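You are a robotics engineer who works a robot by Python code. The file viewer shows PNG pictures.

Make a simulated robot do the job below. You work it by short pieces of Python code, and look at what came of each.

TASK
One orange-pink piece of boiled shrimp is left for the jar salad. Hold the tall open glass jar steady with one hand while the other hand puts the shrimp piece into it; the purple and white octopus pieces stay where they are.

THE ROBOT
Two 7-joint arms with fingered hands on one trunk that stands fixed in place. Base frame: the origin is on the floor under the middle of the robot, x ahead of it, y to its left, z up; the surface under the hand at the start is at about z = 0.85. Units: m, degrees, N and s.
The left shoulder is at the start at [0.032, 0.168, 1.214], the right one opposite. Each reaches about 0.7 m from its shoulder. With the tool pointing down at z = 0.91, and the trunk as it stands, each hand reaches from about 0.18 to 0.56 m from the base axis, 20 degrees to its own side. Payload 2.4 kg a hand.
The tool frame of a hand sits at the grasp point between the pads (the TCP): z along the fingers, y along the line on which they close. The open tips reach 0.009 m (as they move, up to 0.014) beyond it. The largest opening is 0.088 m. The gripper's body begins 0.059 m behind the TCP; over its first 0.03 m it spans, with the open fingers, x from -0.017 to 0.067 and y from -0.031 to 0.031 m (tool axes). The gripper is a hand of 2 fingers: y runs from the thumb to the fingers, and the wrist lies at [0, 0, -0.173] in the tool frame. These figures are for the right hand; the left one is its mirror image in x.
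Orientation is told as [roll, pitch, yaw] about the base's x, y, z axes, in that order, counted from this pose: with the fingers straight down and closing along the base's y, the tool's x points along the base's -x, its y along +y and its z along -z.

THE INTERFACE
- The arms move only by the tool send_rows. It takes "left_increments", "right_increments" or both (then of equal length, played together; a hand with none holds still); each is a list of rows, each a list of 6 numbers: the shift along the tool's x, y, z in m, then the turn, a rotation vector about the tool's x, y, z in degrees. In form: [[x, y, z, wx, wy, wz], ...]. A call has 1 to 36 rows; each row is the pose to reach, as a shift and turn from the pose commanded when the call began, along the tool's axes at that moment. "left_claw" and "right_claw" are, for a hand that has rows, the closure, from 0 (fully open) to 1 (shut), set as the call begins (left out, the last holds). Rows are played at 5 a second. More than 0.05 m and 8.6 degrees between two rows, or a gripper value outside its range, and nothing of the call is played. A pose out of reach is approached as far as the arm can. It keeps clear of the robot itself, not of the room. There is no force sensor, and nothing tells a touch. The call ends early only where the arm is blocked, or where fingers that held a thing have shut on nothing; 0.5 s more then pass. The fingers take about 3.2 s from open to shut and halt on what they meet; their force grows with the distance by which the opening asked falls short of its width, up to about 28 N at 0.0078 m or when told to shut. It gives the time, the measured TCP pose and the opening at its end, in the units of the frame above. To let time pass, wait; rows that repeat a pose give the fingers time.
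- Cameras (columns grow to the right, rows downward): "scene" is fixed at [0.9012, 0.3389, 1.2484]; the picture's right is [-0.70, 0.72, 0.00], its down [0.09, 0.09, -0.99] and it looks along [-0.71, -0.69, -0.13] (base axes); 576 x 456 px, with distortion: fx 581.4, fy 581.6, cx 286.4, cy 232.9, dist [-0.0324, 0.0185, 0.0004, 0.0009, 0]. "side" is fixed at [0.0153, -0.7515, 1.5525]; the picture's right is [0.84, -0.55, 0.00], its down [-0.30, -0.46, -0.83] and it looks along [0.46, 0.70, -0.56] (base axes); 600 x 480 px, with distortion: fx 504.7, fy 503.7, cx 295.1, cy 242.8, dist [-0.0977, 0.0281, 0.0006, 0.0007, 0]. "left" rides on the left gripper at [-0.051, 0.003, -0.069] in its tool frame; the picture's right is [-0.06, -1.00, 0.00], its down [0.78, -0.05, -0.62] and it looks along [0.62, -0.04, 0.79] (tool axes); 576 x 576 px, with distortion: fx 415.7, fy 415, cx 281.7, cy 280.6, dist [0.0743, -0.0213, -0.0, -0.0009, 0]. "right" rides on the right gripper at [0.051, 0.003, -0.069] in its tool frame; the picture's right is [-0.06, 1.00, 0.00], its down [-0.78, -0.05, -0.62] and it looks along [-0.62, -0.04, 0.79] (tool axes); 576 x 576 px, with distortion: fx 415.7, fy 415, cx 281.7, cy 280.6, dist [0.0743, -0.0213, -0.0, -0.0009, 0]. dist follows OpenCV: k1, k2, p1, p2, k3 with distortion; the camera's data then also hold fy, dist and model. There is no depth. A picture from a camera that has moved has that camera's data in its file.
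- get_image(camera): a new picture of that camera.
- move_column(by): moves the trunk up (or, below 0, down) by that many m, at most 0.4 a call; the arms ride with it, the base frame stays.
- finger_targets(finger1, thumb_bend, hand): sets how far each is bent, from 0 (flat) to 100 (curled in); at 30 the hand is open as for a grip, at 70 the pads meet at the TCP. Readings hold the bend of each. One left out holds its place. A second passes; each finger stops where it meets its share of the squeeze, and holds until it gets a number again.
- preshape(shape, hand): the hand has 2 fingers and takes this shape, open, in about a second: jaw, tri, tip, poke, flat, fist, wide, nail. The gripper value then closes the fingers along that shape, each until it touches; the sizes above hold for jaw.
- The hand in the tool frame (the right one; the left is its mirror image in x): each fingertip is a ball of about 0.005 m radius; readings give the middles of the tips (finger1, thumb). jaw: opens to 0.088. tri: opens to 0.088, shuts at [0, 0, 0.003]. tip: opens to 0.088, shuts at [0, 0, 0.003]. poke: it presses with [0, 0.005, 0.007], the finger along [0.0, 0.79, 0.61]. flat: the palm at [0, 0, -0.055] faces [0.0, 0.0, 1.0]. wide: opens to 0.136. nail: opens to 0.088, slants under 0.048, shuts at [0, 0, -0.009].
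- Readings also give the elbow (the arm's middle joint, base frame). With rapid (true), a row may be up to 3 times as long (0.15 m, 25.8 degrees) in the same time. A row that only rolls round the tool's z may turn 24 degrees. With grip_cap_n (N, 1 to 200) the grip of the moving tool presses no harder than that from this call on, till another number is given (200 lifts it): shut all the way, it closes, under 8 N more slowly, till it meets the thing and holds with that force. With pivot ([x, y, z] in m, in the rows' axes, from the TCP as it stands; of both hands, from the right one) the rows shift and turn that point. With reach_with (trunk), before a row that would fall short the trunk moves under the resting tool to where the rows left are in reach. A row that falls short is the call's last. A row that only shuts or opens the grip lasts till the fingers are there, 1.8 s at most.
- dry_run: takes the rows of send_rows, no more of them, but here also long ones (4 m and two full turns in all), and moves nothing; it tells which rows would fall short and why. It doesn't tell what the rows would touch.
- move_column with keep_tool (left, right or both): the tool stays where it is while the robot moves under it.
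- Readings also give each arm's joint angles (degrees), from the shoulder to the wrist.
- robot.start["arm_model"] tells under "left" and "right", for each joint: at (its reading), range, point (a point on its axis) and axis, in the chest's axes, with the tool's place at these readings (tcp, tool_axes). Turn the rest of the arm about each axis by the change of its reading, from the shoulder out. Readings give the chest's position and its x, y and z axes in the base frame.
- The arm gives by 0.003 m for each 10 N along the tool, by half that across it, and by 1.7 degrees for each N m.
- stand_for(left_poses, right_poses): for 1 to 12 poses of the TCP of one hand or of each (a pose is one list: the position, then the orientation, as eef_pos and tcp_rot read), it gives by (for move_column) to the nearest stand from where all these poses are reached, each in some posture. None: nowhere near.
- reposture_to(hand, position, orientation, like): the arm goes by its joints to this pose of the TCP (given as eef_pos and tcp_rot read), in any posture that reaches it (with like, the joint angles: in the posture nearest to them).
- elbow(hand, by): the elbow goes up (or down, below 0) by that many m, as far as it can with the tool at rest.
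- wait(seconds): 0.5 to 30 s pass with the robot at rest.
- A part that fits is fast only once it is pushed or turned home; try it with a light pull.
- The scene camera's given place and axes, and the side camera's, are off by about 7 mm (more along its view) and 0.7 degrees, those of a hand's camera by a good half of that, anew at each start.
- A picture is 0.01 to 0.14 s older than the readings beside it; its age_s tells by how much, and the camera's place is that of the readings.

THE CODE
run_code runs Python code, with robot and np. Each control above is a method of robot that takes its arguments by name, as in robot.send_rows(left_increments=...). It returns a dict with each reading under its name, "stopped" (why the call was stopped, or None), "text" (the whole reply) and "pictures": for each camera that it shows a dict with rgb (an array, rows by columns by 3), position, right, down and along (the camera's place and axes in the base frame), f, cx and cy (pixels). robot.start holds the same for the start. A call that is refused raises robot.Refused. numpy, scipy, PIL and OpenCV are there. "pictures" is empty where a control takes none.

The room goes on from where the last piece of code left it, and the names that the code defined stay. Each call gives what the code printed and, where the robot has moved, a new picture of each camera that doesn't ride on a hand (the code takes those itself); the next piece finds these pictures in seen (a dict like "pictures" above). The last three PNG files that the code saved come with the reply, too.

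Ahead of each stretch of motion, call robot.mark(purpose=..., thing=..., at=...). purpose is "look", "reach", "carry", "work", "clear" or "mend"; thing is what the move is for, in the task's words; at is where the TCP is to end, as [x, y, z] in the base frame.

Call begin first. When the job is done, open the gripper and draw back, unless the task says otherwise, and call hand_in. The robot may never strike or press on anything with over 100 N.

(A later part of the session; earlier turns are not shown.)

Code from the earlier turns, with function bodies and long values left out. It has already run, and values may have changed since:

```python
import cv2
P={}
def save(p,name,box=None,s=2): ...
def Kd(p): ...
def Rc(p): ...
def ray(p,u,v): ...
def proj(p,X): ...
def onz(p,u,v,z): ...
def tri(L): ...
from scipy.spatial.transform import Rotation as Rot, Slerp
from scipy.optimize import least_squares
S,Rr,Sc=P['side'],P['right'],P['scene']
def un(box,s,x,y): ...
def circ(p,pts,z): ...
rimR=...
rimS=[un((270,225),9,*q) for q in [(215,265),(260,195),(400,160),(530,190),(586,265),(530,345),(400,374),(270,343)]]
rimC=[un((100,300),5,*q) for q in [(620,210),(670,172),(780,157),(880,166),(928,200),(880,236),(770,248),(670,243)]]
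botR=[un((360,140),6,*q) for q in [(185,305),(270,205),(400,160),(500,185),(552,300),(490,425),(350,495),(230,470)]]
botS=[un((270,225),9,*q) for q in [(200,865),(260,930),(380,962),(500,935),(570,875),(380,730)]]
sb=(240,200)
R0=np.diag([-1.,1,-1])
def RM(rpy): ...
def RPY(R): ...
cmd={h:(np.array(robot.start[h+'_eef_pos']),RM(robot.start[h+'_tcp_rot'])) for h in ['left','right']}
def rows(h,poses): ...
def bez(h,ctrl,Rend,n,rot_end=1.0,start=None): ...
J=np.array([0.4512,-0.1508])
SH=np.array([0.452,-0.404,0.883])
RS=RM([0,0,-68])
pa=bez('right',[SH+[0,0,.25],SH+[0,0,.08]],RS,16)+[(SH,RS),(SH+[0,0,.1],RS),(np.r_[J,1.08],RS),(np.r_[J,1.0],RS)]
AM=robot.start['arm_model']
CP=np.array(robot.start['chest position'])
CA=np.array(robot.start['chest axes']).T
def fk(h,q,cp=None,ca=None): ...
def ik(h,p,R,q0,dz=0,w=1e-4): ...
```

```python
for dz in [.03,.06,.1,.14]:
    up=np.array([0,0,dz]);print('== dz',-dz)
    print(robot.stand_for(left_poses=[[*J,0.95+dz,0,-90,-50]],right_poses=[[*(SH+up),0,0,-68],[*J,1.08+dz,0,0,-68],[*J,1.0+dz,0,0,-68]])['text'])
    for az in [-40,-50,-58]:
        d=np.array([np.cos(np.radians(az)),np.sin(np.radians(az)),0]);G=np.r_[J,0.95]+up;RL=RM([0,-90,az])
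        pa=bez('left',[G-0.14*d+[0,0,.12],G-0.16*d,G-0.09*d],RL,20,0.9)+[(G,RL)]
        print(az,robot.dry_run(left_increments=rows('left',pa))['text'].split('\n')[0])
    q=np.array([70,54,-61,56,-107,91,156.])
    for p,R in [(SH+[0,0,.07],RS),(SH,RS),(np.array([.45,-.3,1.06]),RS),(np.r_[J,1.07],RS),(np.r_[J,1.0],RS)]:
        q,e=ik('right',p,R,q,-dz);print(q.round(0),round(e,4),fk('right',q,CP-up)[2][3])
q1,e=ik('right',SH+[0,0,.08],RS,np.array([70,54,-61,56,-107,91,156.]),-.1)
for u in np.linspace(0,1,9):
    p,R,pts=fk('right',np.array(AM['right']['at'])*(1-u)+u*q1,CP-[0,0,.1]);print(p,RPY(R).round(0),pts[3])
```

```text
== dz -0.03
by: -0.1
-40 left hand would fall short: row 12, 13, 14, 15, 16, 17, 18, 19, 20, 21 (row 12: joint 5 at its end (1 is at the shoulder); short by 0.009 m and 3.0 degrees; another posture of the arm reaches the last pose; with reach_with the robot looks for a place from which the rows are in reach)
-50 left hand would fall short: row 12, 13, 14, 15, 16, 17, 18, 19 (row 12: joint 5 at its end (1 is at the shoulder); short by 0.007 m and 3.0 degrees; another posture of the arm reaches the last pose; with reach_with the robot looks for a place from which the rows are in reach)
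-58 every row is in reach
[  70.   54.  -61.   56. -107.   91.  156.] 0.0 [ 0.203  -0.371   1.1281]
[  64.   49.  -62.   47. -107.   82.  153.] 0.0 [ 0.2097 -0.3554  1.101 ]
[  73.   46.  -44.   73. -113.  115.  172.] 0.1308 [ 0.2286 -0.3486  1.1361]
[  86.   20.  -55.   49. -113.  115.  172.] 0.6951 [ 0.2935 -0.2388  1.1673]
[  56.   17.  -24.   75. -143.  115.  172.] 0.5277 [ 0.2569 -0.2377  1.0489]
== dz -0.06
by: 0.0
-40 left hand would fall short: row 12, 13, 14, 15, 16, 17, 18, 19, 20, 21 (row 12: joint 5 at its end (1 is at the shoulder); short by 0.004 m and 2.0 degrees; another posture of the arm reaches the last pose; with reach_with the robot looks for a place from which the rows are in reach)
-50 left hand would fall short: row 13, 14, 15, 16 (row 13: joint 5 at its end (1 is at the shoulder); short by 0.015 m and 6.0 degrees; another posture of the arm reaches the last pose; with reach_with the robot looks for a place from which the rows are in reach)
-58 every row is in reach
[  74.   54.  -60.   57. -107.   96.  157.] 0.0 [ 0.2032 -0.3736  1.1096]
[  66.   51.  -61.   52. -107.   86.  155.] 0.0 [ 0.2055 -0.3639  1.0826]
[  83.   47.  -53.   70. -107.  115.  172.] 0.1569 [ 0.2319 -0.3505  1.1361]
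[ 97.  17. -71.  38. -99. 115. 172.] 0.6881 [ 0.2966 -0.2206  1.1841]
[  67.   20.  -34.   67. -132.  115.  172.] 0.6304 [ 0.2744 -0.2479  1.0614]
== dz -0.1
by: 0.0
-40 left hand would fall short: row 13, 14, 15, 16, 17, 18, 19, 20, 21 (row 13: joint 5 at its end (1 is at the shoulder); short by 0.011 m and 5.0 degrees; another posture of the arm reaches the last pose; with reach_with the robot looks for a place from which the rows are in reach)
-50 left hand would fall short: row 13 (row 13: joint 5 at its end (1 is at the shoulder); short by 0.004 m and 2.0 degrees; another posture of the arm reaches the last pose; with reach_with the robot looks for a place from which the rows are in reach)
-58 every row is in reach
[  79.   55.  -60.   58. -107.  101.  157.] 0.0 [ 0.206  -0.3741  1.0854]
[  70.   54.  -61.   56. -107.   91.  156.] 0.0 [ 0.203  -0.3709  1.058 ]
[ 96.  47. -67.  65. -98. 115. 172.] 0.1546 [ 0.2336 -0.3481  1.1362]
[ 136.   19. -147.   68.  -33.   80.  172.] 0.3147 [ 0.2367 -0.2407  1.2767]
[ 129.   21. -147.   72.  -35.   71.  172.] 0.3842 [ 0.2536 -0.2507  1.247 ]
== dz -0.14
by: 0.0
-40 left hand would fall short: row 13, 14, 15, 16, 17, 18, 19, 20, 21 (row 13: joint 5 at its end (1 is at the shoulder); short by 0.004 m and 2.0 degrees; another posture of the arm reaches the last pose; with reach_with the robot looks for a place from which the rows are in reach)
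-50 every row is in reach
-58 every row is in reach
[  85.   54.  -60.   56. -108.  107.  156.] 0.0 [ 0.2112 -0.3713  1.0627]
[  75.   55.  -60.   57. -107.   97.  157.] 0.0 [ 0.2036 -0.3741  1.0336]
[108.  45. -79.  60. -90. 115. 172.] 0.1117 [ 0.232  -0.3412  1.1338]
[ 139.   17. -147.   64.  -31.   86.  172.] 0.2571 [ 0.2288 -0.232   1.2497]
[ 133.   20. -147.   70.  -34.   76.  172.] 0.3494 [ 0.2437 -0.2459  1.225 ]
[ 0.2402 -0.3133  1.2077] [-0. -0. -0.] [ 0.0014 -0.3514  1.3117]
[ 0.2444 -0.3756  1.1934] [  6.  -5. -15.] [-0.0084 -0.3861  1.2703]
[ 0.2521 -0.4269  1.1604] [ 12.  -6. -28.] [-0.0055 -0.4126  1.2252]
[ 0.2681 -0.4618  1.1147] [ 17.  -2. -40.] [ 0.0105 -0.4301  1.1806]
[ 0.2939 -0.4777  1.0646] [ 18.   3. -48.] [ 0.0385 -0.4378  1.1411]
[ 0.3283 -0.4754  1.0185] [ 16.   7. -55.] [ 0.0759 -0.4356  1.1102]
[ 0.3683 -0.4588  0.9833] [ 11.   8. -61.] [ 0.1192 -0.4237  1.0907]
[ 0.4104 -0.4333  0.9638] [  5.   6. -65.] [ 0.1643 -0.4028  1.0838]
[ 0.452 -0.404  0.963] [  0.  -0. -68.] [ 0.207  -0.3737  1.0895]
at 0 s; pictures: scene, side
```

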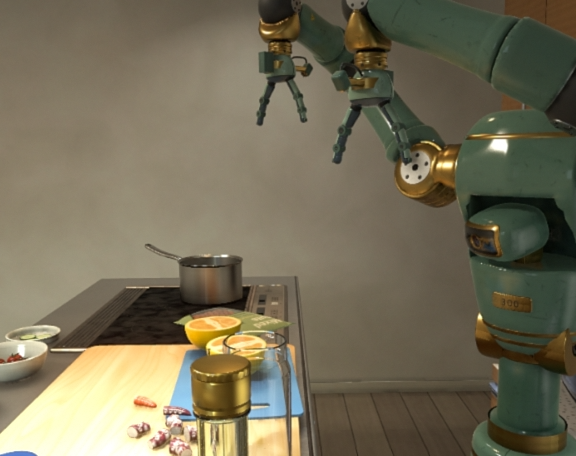

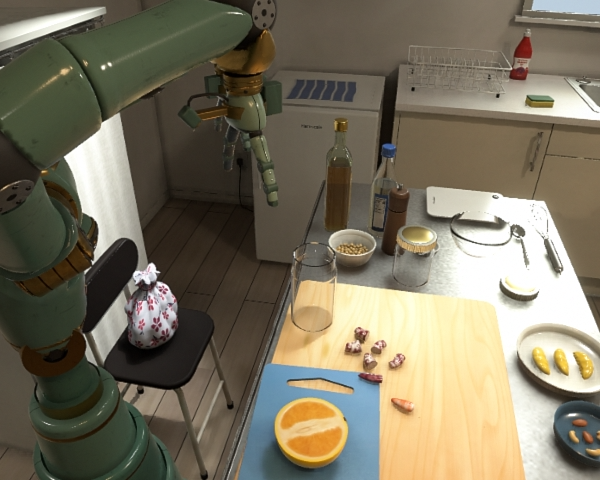

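```python
def ikc(h,p,R,q0,dz=0):
    lo,hi=np.array(AM[h]['range']).T;q0=np.clip(q0,lo+.1,hi-.1)
    def f(q):
        a,b,_=fk(h,q,CP+[0,0,dz]);m=np.minimum(q-lo,hi-q)
        return np.r_[(a-p)*10,Rot.from_matrix(b.T@R).as_rotvec()*2,1e-4*(q-q0),1e-3*np.maximum(0,15-m)]
    s=least_squares(f,q0,bounds=(lo,hi),max_nfev=200);return s.x,np.linalg.norm(s.fun[:6])
for dz in [.07,.1]:
    up=np.array([0,0,dz]);print('== dz',-dz)
    q=np.array([85,58,-80,56,-90,88,156.])
    for p,yw in [(SH+[0,0,.08],-68),(SH,-68),(SH+[0,0,.1],-64),(np.array([.45,-.33,1.05]),-50),(np.array([.45,-.23,1.07]),-30),(np.r_[J,1.07],-15),(np.r_[J,1.0],-15),(np.array([.40,-.28,1.1]),-30)]:
        q,e=ikc('right',p,RM([0,0,yw]),q,-dz);print(q.round(0),round(e,4),fk('right',q,CP-up)[2][3])
    az=-57;d=np.array([np.cos(np.radians(az)),np.sin(np.radians(az)),0]);G=np.r_[J,0.95];RL=RM([0,-90,az])
    st=(cmd['left'][0]-up,cmd['left'][1])
    pa=bez('left',[G-0.14*d+[0,0,.12],G-0.15*d,G-0.09*d],RL,16,0.9,start=st)+[(G,RL)]
    print(robot.dry_run(left_increments=rows('left',[(p+up,R) for p,R in pa]))['text'].split('\n')[0])
    q=np.array(AM['left']['at'])
    for p,R in pa[::2]:
        q,e=ikc('left',p,R,q,-dz);print(p,q.round(0),round(e,4),fk('left',q,CP-up)[2][3])
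```

```text
== dz -0.07
[ 86.  57. -79.  58. -96.  92. 158.] 0.0001 [ 0.2022 -0.3786  1.1291]
[ 76.  54. -81.  53. -95.  81. 157.] 0.0 [ 0.2065 -0.3703  1.0972]
[ 88.  57. -79.  58. -96.  95. 154.] 0.0 [ 0.2029 -0.3785  1.1367]
[103.  55. -89.  71. -87. 101. 156.] 0.0 [ 0.207  -0.3727  1.1761]
[107.  46. -92.  80. -82. 100. 154.] 0.0 [ 0.2316 -0.3444  1.195 ]
[106.  36. -91.  81. -80.  99. 150.] 0.0 [ 0.2588 -0.3062  1.1991]
[ 99.  38. -94.  85. -85.  91. 152.] 0.0 [ 0.2598 -0.3134  1.1677]
[ 123.   58. -105.   90.  -75.  101.  151.] 0.0 [ 0.1776 -0.3839  1.2198]
every row is in reach
[ 0.3553 -0.0552  1.1675] [121.   8. -84.  81. -66. 101. -15.] 0.0 [0.2707 0.1792 1.2733]
[ 0.3594 -0.0504  1.1436] [118.  15. -84.  96. -75.  90. -14.] 0.0 [0.2735 0.2121 1.2606]
[ 0.3639 -0.0449  1.1108] [113.  24. -86. 113. -91.  78. -12.] 0.0 [0.274  0.2511 1.2356]
[ 0.3682 -0.0403  1.0725] [ 104.   32.  -89.  127. -117.   66.   -9.] 0.0 [0.2711 0.2883 1.1915]
[ 0.3726 -0.0383  1.0323] [  85.   39.  -89.  134. -150.   56.  -12.] 0.0002 [0.2563 0.3187 1.114 ]
[ 0.378  -0.0411  0.994 ] [  26.   27.  -42.  129. -153.   49.  -69.] 0.0002 [0.1504 0.2743 0.9234]
[ 0.3865 -0.0516  0.9636] [  25.   30.  -48.  118. -149.   22.  -81.] 0.0 [0.1403 0.2859 0.9241]
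[ 0.3979 -0.0687  0.9508] [  29.   29.  -55.  109. -148.   10.  -83.] 0.0 [0.1573 0.2793 0.9298]
[ 0.4512 -0.1508  0.95  ] [  41.   11.  -60.   87. -148.    7.  -85.] 0.0 [0.209  0.1969 0.9397]
== dz -0.1
[ 90.  56. -79.  57. -96.  96. 158.] 0.0001 [ 0.2034 -0.3781  1.1109]
[ 79.  55. -79.  56. -96.  86. 158.] 0.0 [ 0.2035 -0.3751  1.0784]
[ 92.  56. -78.  57. -97. 100. 154.] 0.0 [ 0.2053 -0.3766  1.1177]
[112.  53. -98.  68. -82. 101. 155.] 0.0 [ 0.207  -0.3671  1.1714]
[ 116.   44. -100.   77.  -76.  100.  152.] 0.0 [ 0.2287 -0.3375  1.1923]
[114.  35. -97.  78. -74.  99. 148.] 0.0 [ 0.2539 -0.2996  1.1979]
[ 107.   37. -100.   84.  -78.   90.  150.] 0.0 [ 0.2569 -0.3099  1.1674]
[ 132.   55. -114.   86.  -69.  101.  149.] 0.0 [ 0.1741 -0.3746  1.2172]
every row is in reach
[ 0.3555 -0.0549  1.1386] [121.   8. -85.  81. -66. 101. -15.] 0.0 [0.2702 0.1792 1.2442]
[ 0.3601 -0.0495  1.1179] [118.  15. -84.  95. -75.  91. -14.] 0.0 [0.2723 0.2121 1.2329]
[ 0.3648 -0.0438  1.0892] [114.  24. -85. 112. -90.  78. -13.] 0.0 [0.2722 0.2514 1.2098]
[ 0.3692 -0.0395  1.0555] [ 106.   32.  -88.  126. -115.   67.  -10.] 0.0 [0.2692 0.2889 1.1691]
[ 0.3736 -0.0384  1.0199] [  91.   39.  -91.  134. -146.   55.  -10.] 0.0001 [0.2583 0.3186 1.1078]
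[ 0.3793 -0.0423  0.9864] [  34.   30.  -46.  131. -153.   51.  -61.] 0.0003 [0.1743 0.2845 0.9136]
[ 0.3879 -0.0536  0.9607] [  27.   29.  -47.  121. -149.   27.  -78.] 0.0 [0.1512 0.2833 0.8984]
[ 0.3984 -0.0695  0.9506] [  31.   28.  -52.  114. -148.   16.  -82.] 0.0 [0.1634 0.278  0.9028]
[ 0.4512 -0.1508  0.95  ] [  42.   11.  -57.   91. -148.   13.  -84.] 0.0 [0.213  0.1966 0.9132]
at 0 s; pictures: scene, side
```

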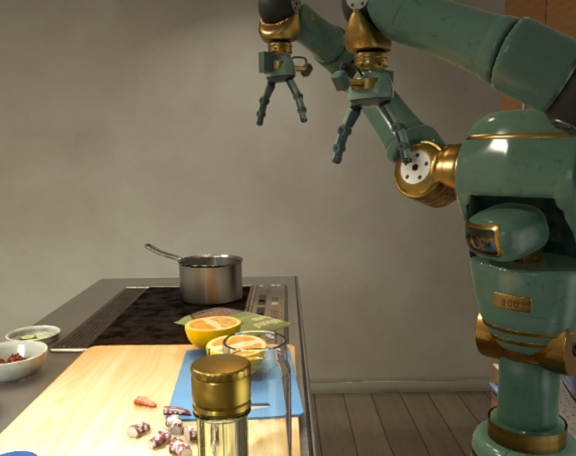

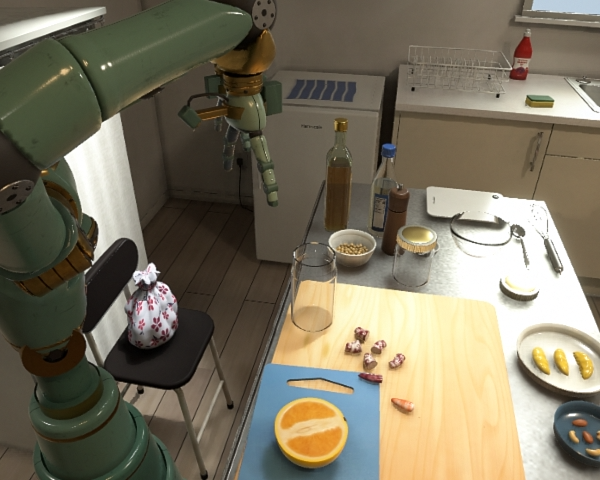

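```python
save(S,'a.png',(0,0,300,480),2);save(P['left'],'b.png',(0,0,200,280),4)
print('bag',tri([(S,152,318),(P['left'],5,35)]))
print('seat corner',tri([(S,108,362),(P['left'],70,118)]))
for z in [.6,.7,.8,.9]:
    print(z,'back far',onz(S,128,239,z),'back near',onz(S,85,275,z),'left cam',onz(P['left'],20,197,z))
print('white corner floor',onz(P['left'],100,135,0))
print(proj(S,[[.15,.28,.92],[.25,.32,1.1],[.21,.2,.94]]))
```

```text
bag (array([0.2625, 0.3501, 0.5882]), [0.0074, 0.0074])
seat corner (array([0.1169, 0.3301, 0.5067]), [0.0129, 0.0129])
0.6 back far [0.3261 0.7811 0.6   ] back near [0.1444 0.6526 0.6   ] left cam [0.0086 0.4038 0.6   ]
0.7 back far [0.2935 0.6202 0.7   ] back near [0.1308 0.5052 0.7   ] left cam [0.0642 0.3396 0.7   ]
0.8 back far [0.2609 0.4593 0.8   ] back near [0.1173 0.3578 0.8   ] left cam [0.1198 0.2753 0.8   ]
0.9 back far [0.2282 0.2984 0.9   ] back near [0.1037 0.2104 0.9   ] left cam [0.1753 0.2111 0.9   ]
white corner floor [-0.0906  0.4787  0.    ]
[[ 95.6754 245.6875]
 [118.6031 156.4113]
 [130.5186 246.7975]]
at 0 s; pictures: a.png, b.png
```

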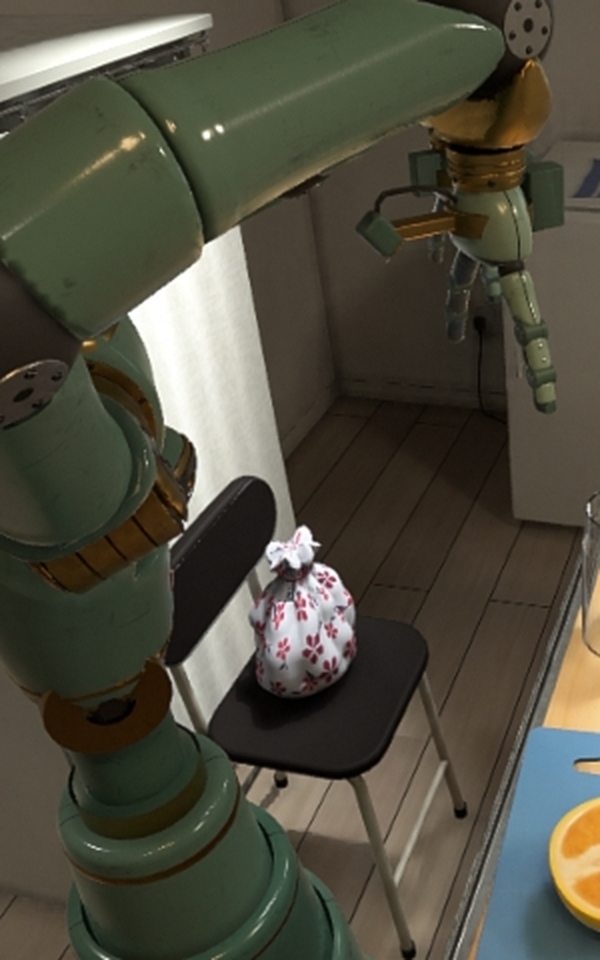

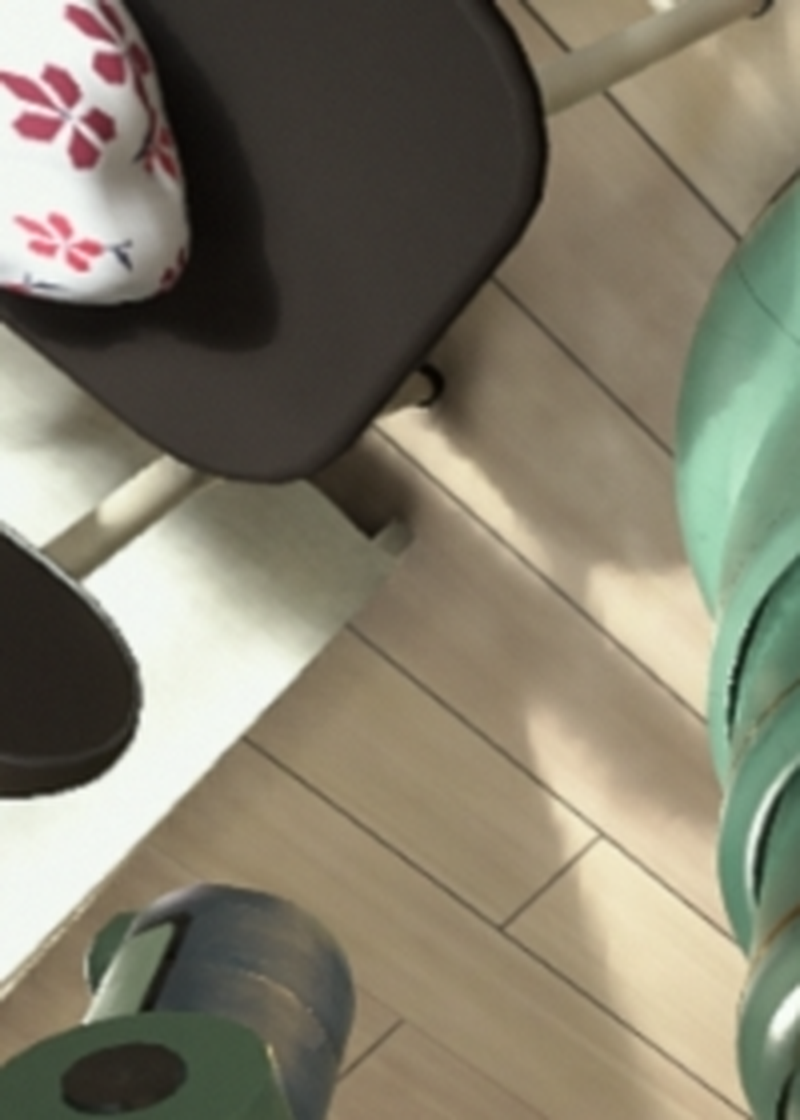

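```python
az=-60;d=np.array([np.cos(np.radians(az)),np.sin(np.radians(az)),0]);G=np.r_[J,0.95];RL=RM([0,-90,az])
def sync(r,hs=('left','right')):
    for h in hs: cmd[h]=(np.array(r[h+'_eef_pos']),RM(r[h+'_tcp_rot']))
def steps(h,pa):
    L=[cmd[h]]+pa
    return max(np.linalg.norm(a[0]-b[0]) for a,b in zip(L,L[1:])),max(np.degrees(Rot.from_matrix(a[1].T@b[1]).magnitude()) for a,b in zip(L,L[1:]))
def go(left=None,right=None,**k):
    if left: k['left_increments']=rows('left',left)
    if right: k['right_increments']=rows('right',right)
    r=robot.send_rows(**k)
    if left: cmd['left']=left[-1]
    if right: cmd['right']=right[-1]
    print(r['stopped']);print(r['text']);return r
robot.mark(purpose='reach',thing='tall open glass jar',at=G.tolist())
r=robot.move_column(by=-0.07);print(r['text'])
r=robot.preshape(shape='wide',hand='left');sync(r)
pa=bez('left',[G-0.14*d+[0,0,.12],G-0.15*d,G-0.085*d],RL,19,0.9)
print(steps('left',pa))
t=robot.dry_run(left_increments=rows('left',pa+[(G,RL)]))['text'];print(t)
if 'every row' in t:
    r=go(left=pa)
    L1=robot.get_image(camera='left')['pictures']['left'];save(L1,'l.png')
```

```text
t: 1.4
left_eef_pos: [0.3549, -0.057, 1.1767]
left_tcp_rot: [0.1, 0.1, 0.0]
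left_width: 0.0878
left_shape: jaw
left_bend: [30.0, 30.0]
left_fingertips: [[0.0001, 0.0496, 0.0029], [0.0, -0.0503, 0.0028]]
left_joint angles: [113.3, 4.3, -69.4, 79.3, -74.0, 114.3, -8.1]
left_elbow: [0.2934, 0.1608, 1.2391]
right_eef_pos: [0.2427, -0.316, 1.2362]
right_tcp_rot: [0.1, 0.1, 0.0]
right_width: 0.088
right_shape: jaw
right_bend: [30.0, 30.0]
right_fingertips: [[0.0004, 0.0487, 0.0043], [0.0005, -0.0501, 0.0025]]
right_joint angles: [23.1, 144.1, -1.7, 103.7, -34.6, 96.6, 96.7]
right_elbow: [-0.0066, -0.3261, 1.3598]
trunk travel left (down, up): [-0.373, 0.477]
chest position: [0.0218, -0.0023, 1.1452]
chest axes: [[0.997, 0.0001, -0.0775], [0.0, 1.0, 0.0013], [0.0775, -0.0013, 0.997]]
(np.float64(0.01747373583248284), np.float64(7.945557808331195))
every row is in reach
left fingertips at the last pose, as now bent (base frame): [[0.505, -0.103, 0.95], [0.383, -0.176, 0.95]]
None
t: 6.6
left_eef_pos: [0.4067, -0.0782, 0.9493]
left_tcp_rot: [-114.0, -90.0, 53.9]
left_width: 0.136
left_shape: wide
left_bend: [0.0, 0.0]
left_fingertips: [[-0.0003, 0.0739, -0.0137], [-0.0002, -0.0733, -0.0134]]
left_joint angles: [38.1, 30.9, -62.9, 107.4, -161.0, 5.6, -65.3]
left_elbow: [0.1833, 0.2894, 0.9483]
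right_eef_pos: [0.2431, -0.3157, 1.2357]
right_tcp_rot: [0.1, 0.1, 0.0]
right_width: 0.088
right_shape: jaw
right_bend: [30.0, 30.0]
right_fingertips: [[0.0004, 0.0487, 0.0043], [0.0005, -0.0501, 0.0025]]
right_joint angles: [22.9, 144.1, -1.6, 103.5, -34.6, 96.6, 96.7]
right_elbow: [-0.003, -0.3264, 1.3622]
left joints allow a turn about the tool's z of: [110.0, -260.0]
trunk travel left (down, up): [-0.373, 0.477]
chest position: [0.0222, -0.0005, 1.1438]
chest axes: [[0.997, 0.0001, -0.0776], [0.0, 1.0, 0.0007], [0.0776, -0.0007, 0.997]]
at 7 s; pictures: scene, side, l.png
```

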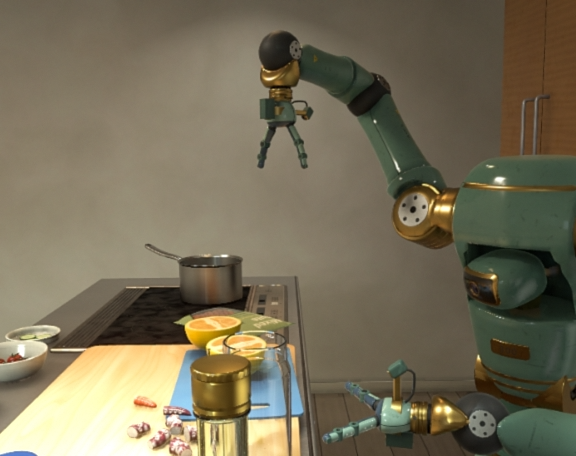

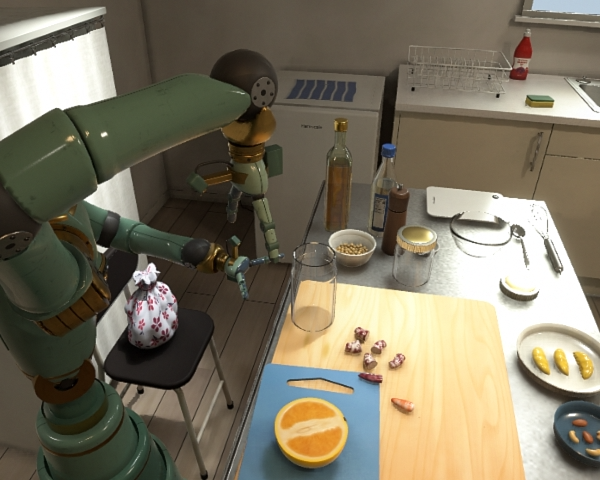

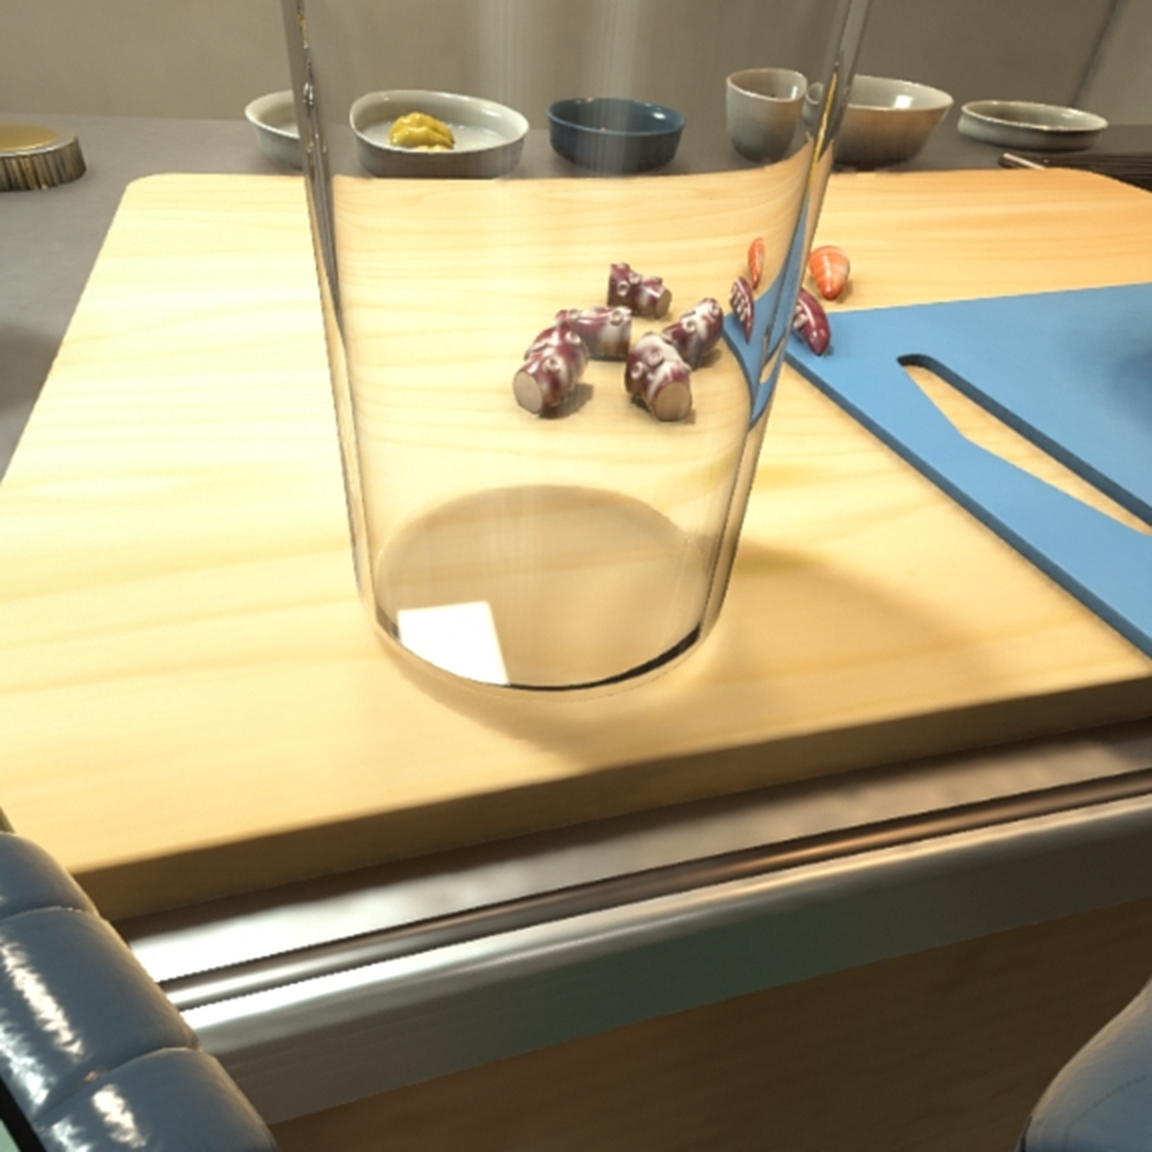

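```python
u2=lambda x,y:un((0,0),2,x,y)
def azm(q):
    o,r=ray(L1,*u2(*q));return np.degrees(np.arctan2(r[1],r[0]))
aL=[azm(q) for q in [(283,5),(303,175),(332,400),(355,580)]];aR=[azm(q) for q in [(868,5),(832,170),(765,460),(729,595)]]
print(aL,aR,L1['position'])
am=np.radians((np.mean(aL)+np.mean(aR))/2);ha=np.radians((np.mean(aL)-np.mean(aR))/2)
for rad in [.041,.042,.043]: print(rad,L1['position'][:2]+rad/np.sin(ha)*np.array([np.cos(am),np.sin(am)]))
bl=[u2(*q) for q in [(378,635),(440,678),(545,700),(640,683),(705,638),(545,485),(440,510),(655,512)]]
for z in [.873,.876,.879]: print(z,circ(L1,bl,z))
print(tri([(L1,*u2(830,270)),(S,402.5,404),(Rr,226,209)]))
print(cmd['left'][0],r['left_eef_pos'])
```

```text
[np.float64(-44.96948812629138), np.float64(-44.817797600783365), np.float64(-44.79771953048598), np.float64(-44.874358741524844)] [np.float64(-76.89299940637186), np.float64(-77.1984578712307), np.float64(-77.60965018884046), np.float64(-77.42103760740834)] [ 0.3745 -0.0175  0.9986]
0.041 [ 0.4456 -0.1461]
0.042 [ 0.4473 -0.1492]
0.043 [ 0.449  -0.1523]
0.873 (array([ 0.4483, -0.1528,  0.0401]), np.float64(0.002192388813056341))
0.876 (array([ 0.4465, -0.1496,  0.0392]), np.float64(0.0021400228425278583))
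0.879 (array([ 0.4447, -0.1464,  0.0382]), np.float64(0.0020876568719570138))
(array([ 0.4542, -0.4035,  0.8788]), [0.0023, 0.0005, 0.0018])
[ 0.4087 -0.0772  0.95  ] [0.4067, -0.0782, 0.9493]
at 7 s; pictures: none, as the robot has not moved
```

```python
save(Sc,'a.png',(310,60,430,180),8);save(seen['scene'],'b.png',(310,350,450,456),7)
p0=np.array(robot.start['left_eef_pos']);Q0=RM(robot.start['left_tcp_rot'])
print((proj(Sc,[p0+Q0@np.array(t) for t in robot.start['left_fingertips']])-[310,60]+.5)*8)
p1=np.array(r['left_eef_pos']);Q1=RM(r['left_tcp_rot'])
print((proj(Sc,[p1+Q1@np.array(t) for t in r['left_fingertips']])-[310,350]+.5)*7)
print((proj(S,[p1+Q1@np.array(t) for t in r['left_fingertips']])-[200,220]+.5)*7)
save(seen['side'],'c.png',(200,220,345,340),7)
```

```text
[[798.5507 834.3253]
 [224.8606 829.7169]]
[[110.9101 685.0036]
 [255.5492 302.8878]]
[[596.9558 264.0578]
 [338.5832 551.5758]]
at 7 s; pictures: a.png, b.png, c.png
```

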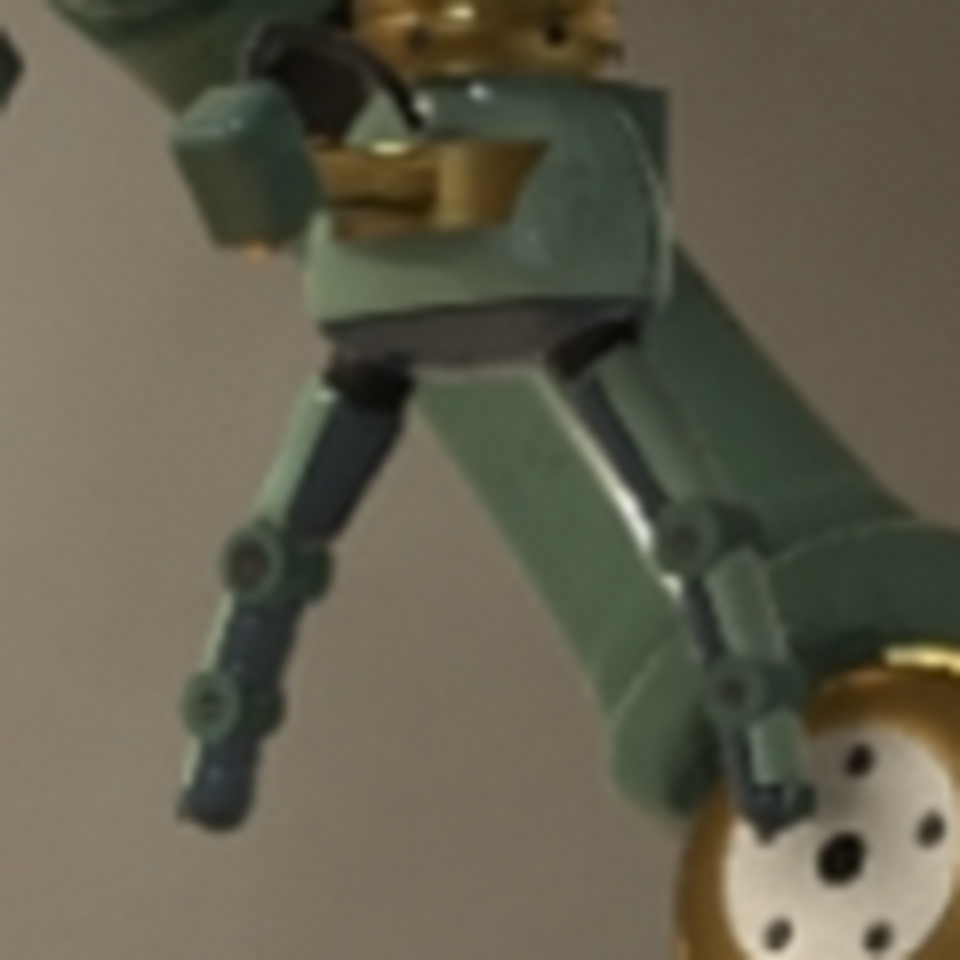

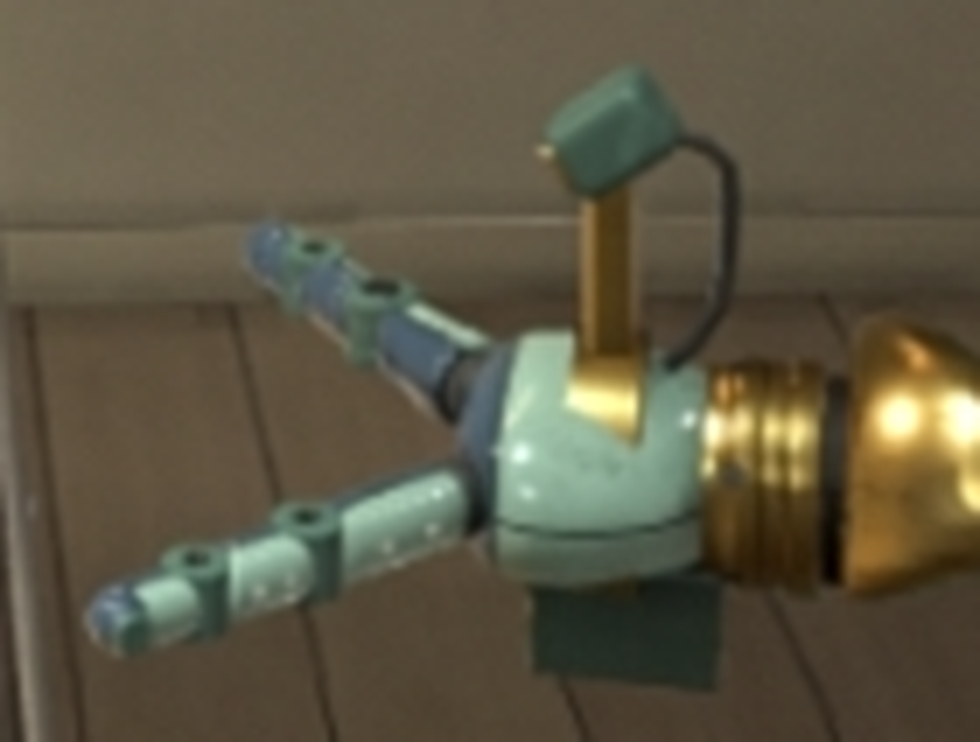

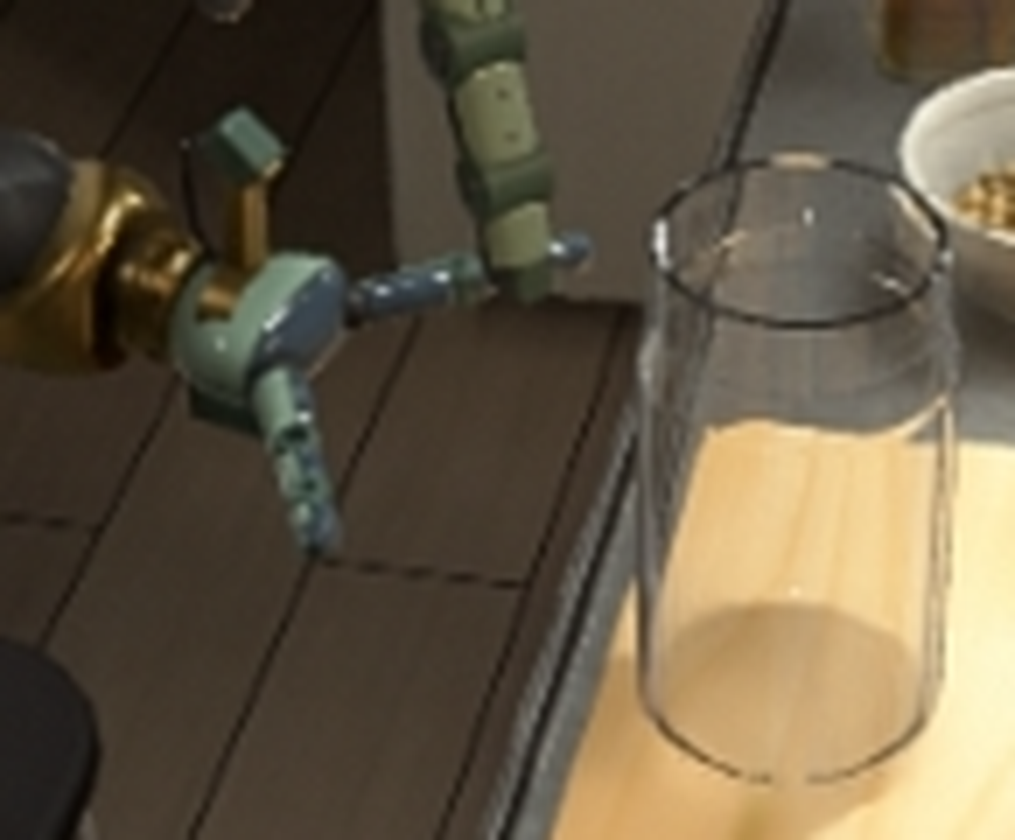

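```python
R2=robot.get_image(camera='right')['pictures']['right'];save(R2,'r.png')
def tips(r,h):
    p=np.array(r[h+'_eef_pos']);Q=RM(r[h+'_tcp_rot']);return [p+Q@np.array(t) for t in r[h+'_fingertips']]
r_pre=r;L0=P['left']
a0,a1,b0,b1=tips(robot.start,'left'),tips(r,'left'),tips(robot.start,'right'),tips(r,'right')
known=[('scene',Sc,a0[0],un((310,60),8,770,805),1),('scene',Sc,a0[1],un((310,60),8,222,797),1),
('scene',Sc,a1[0],un((310,350),7,118,615),1),('scene',Sc,a1[1],un((310,350),7,272,250),1),
('side',S,a1[0],un((200,220),7,572,250),1),('side',S,a1[1],un((200,220),7,323,540),1),('side',S,b1[1],un((200,220),7,528,272),1.5),
('scene',Sc,b0[0],(303,119),1.5),('scene',Sc,b0[1],(259,122),1.5),
('left',L0,a0[0],u2(122,497),6),('left',L0,a0[1],u2(1090,545),6),('right',Rr,b0[0],u2(1068,500),6),('right',Rr,b0[1],u2(63,545),6)]
sc5=lambda x,y:un((100,300),5,x,y);s4=lambda x,y:un(sb,4,x,y)
LM={'tip':[('side',S,s4(606,798)),('right',Rr,u2(481,405)),('scene',Sc,sc5(284,530)),('left',L1,u2(831,293))],
'blunt':[('side',S,s4(693,830)),('right',Rr,u2(431,429)),('scene',Sc,sc5(175,498))],
'slot1':[('side',S,s4(188,730)),('right',Rr,u2(678,189)),('scene',Sc,sc5(848,524)),('left',L0,u2(1004,131))],
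'slot2':[('side',S,s4(457,764)),('right',Rr,u2(547,340)),('left',L1,u2(900,358))],
'otip':[('side',S,s4(474,702)),('right',Rr,u2(585,382)),('scene',Sc,sc5(457,572)),('left',L1,u2(820,351))]}
CI={'rim':[('right',Rr,rimR),('side',S,rimS),('scene',Sc,rimC)],'bot':[('right',Rr,botR),('side',S,botS[:5]),('left',L1,bl[:5])]}
cams=['scene','side','left','right']
def cor(p,e):
    q=dict(p);R=Rc(p);q['position']=p['position']+R@e[:3];R=R@cv2.Rodrigues(np.array(e[3:]))[0];q['right'],q['down'],q['along']=R.T;return q
def BA():
    names=list(LM)
    x0=np.r_[np.zeros(24),[.451,-.15,1.035,.037,.876,.04],np.concatenate([tri([(p,*q) for c,p,q in LM[n]])[0] for n in names])]
    def f(x):
        E={c:x[6*i:6*i+6] for i,c in enumerate(cams)};o=[]
        for c in cams:
            k=1 if c in cams[:2] else .6
            o+=list(E[c]/(k*np.array([.005,.005,.008,.009,.009,.009])))
        for c,p,X,q,s in known:o+=list((proj(cor(p,E[c]),X)[0]-q)/s)
        for i,n in enumerate(names):
            for c,p,q in LM[n]:o+=list((proj(cor(p,E[c]),x[30+3*i:33+3*i])[0]-q)/1.2)
        for n,(z,rad) in [('rim',x[26:28]),('bot',x[28:30])]:
            for c,p,qs in CI[n]:
                pp=cor(p,E[c])
                for q in qs:o.append((np.linalg.norm(onz(pp,*q,z)[:2]-x[24:26])-rad)/.0025)
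        return np.array(o)
    s=least_squares(f,x0,x_scale=.01);x=s.x;sd=np.sqrt(np.diag(np.linalg.inv(s.jac.T@s.jac)))
    print('rms',np.sqrt(np.mean(s.fun**2)));print(x[:24].reshape(4,6));print('jar',x[24:30],sd[24:30])
    for i,n in enumerate(names):print(n,x[30+3*i:33+3*i],sd[30+3*i:33+3*i])
    return {c:x[6*i:6*i+6] for i,c in enumerate(cams)},x
E,x=BA()
Lc=cor(L1,E['left'])
for q in [(283,5),(303,175),(332,400),(355,580),(868,5),(832,170),(765,460),(729,595)]:
    o,v=ray(Lc,*u2(*q));v=v[:2]/np.linalg.norm(v[:2]);w=x[24:26]-o[:2];print(round(v[0]*w[1]-v[1]*w[0],4),end=' ')
```

```text
rms 0.516187518416789
[[ 0.0041  0.0025 -0.0141 -0.0038 -0.0076  0.0091]
 [-0.0029 -0.0018  0.002  -0.0049  0.0076 -0.0006]
 [-0.0058 -0.0002  0.0019  0.     -0.0015 -0.    ]
 [ 0.0011 -0.0005  0.0055 -0.0008 -0.0016 -0.0059]]
jar [ 0.4561 -0.1501  1.0291  0.037   0.8731  0.04  ] [0.001  0.0011 0.0007 0.0005 0.0016 0.0007]
tip [ 0.4517 -0.3843  0.8724] [0.0011 0.0018 0.0013]
blunt [ 0.4664 -0.4197  0.8762] [0.0016 0.0019 0.0019]
slot1 [ 0.3267 -0.2596  0.8728] [0.0012 0.0013 0.0017]
slot2 [ 0.4116 -0.3372  0.8711] [0.001  0.0017 0.0014]
otip [ 0.4368 -0.315   0.8755] [0.001  0.0016 0.0012]
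-0.0414 -0.0418 -0.0419 -0.0417 0.0433 0.0441 0.0451 0.0446
at 7 s; pictures: r.png
```

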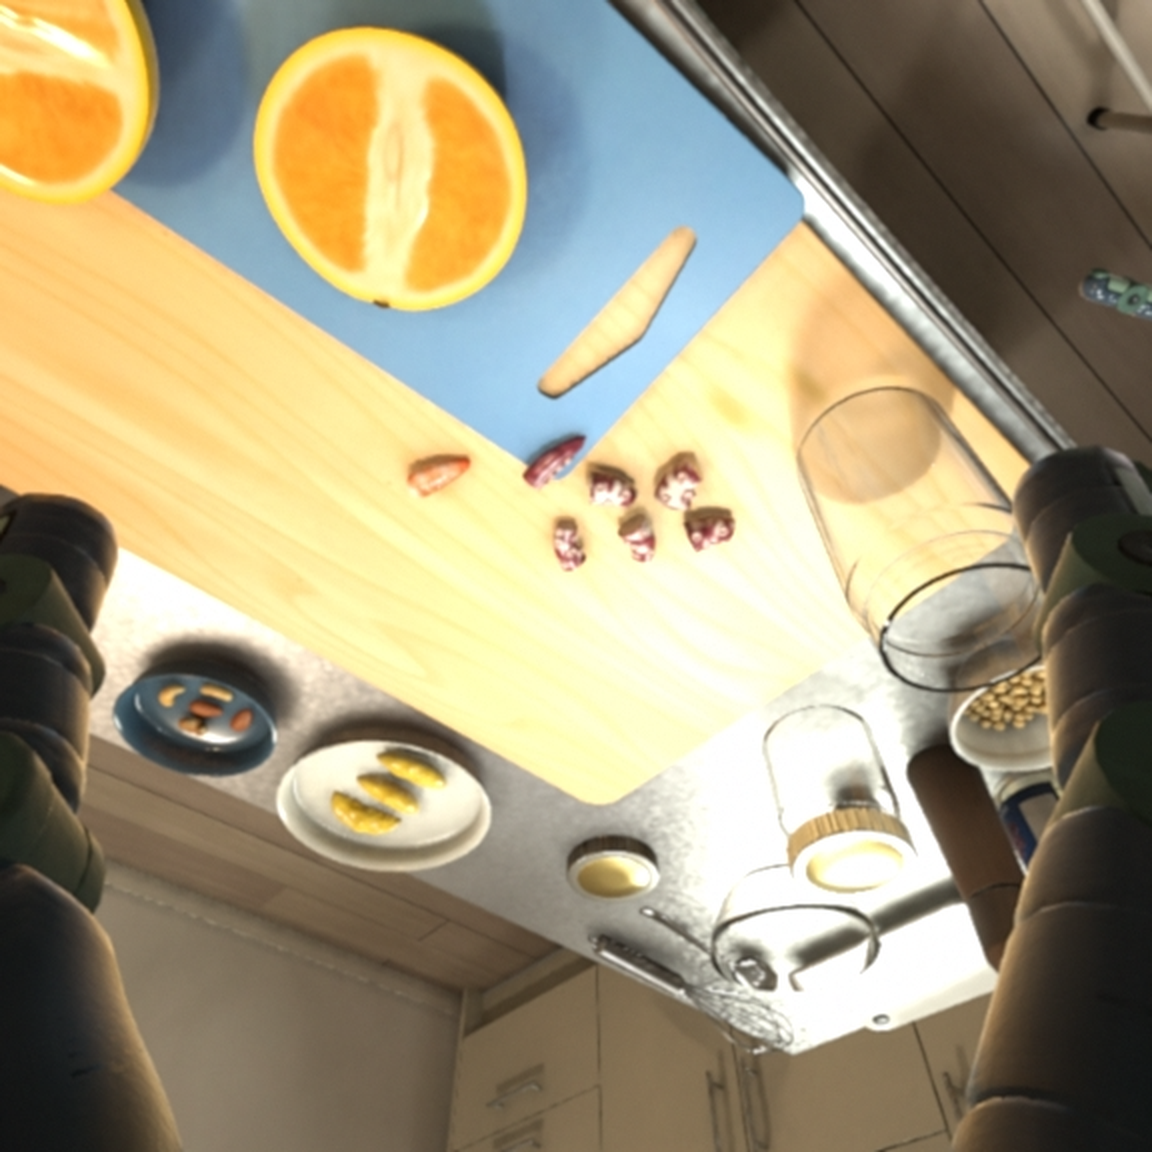

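```python
J=np.array([0.455,-0.1505]);G=np.r_[J,0.9493]+0.005*d
cmd['left']=(np.array(r['left_eef_pos']),RL)
robot.mark(purpose='reach',thing='tall open glass jar',at=G.tolist())
pa=bez('left',[G-0.05*d,G],RL,8)
t=robot.dry_run(left_increments=rows('left',pa))['text'];print(t)
if 'every row' in t:
    r=go(left=pa)
    L2=robot.get_image(camera='left')['pictures']['left'];save(L2,'l0.png')
    r=go(left=[cmd['left']],left_claw=1,grip_cap_n=6)
    L3=robot.get_image(camera='left')['pictures']['left'];save(L3,'l.png')
    S3=robot.get_image(camera='side')['pictures']['side'];save(S3,'c.png',(240,225,370,345),8)
```

```text
every row is in reach
left fingertips at the last pose, as now bent (base frame): [[0.513, -0.105, 0.95], [0.387, -0.178, 0.95]]
None
t: 9.3
left_eef_pos: [0.4565, -0.1555, 0.9517]
left_tcp_rot: [-84.8, -89.8, 24.7]
left_width: 0.136
left_shape: wide
left_bend: [0.0, 0.0]
left_fingertips: [[-0.0003, 0.0739, -0.0137], [-0.0002, -0.0733, -0.0134]]
left_joint angles: [47.0, 13.3, -65.8, 86.1, -145.3, 4.2, -81.1]
left_elbow: [0.2319, 0.2047, 0.9562]
right_eef_pos: [0.2436, -0.3163, 1.235]
right_tcp_rot: [0.1, 0.1, 0.0]
right_width: 0.088
right_shape: jaw
right_bend: [30.0, 30.0]
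right_fingertips: [[0.0004, 0.0487, 0.0043], [0.0005, -0.0501, 0.0025]]
right_joint angles: [23.0, 144.1, -1.7, 103.6, -34.6, 96.6, 96.7]
right_elbow: [-0.003, -0.3264, 1.3622]
left joints allow a turn about the tool's z of: [110.0, -200.0]
trunk travel left (down, up): [-0.373, 0.477]
chest position: [0.0225, -0.001, 1.144]
chest axes: [[0.997, 0.0001, -0.0777], [0.0, 1.0, 0.0011], [0.0777, -0.0011, 0.997]]
None
t: 11.8
left_eef_pos: [0.4563, -0.1555, 0.9517]
left_tcp_rot: [-89.5, -89.8, 29.2]
left_width: 0.0824
left_shape: wide
left_bend: [34.0, 31.0]
left_fingertips: [[-0.0005, 0.0437, 0.0035], [0.0006, -0.05, 0.0034]]
left_joint angles: [47.0, 13.4, -65.9, 86.1, -145.2, 4.1, -81.1]
left_elbow: [0.2319, 0.2047, 0.9562]
right_eef_pos: [0.2433, -0.3164, 1.235]
right_tcp_rot: [0.1, 0.1, 0.0]
right_width: 0.088
right_shape: jaw
right_bend: [30.0, 30.0]
right_fingertips: [[0.0004, 0.0487, 0.0043], [0.0005, -0.0501, 0.0025]]
right_joint angles: [23.0, 144.1, -1.7, 103.6, -34.6, 96.6, 96.7]
right_elbow: [-0.003, -0.3264, 1.3622]
left joints allow a turn about the tool's z of: [110.0, -200.0]
trunk travel left (down, up): [-0.373, 0.477]
chest position: [0.0224, -0.001, 1.144]
chest axes: [[0.997, 0.0001, -0.0776], [0.0, 1.0, 0.0011], [0.0776, -0.0011, 0.997]]
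at 12 s; pictures: scene, side, l0.png, l.png, c.png
```

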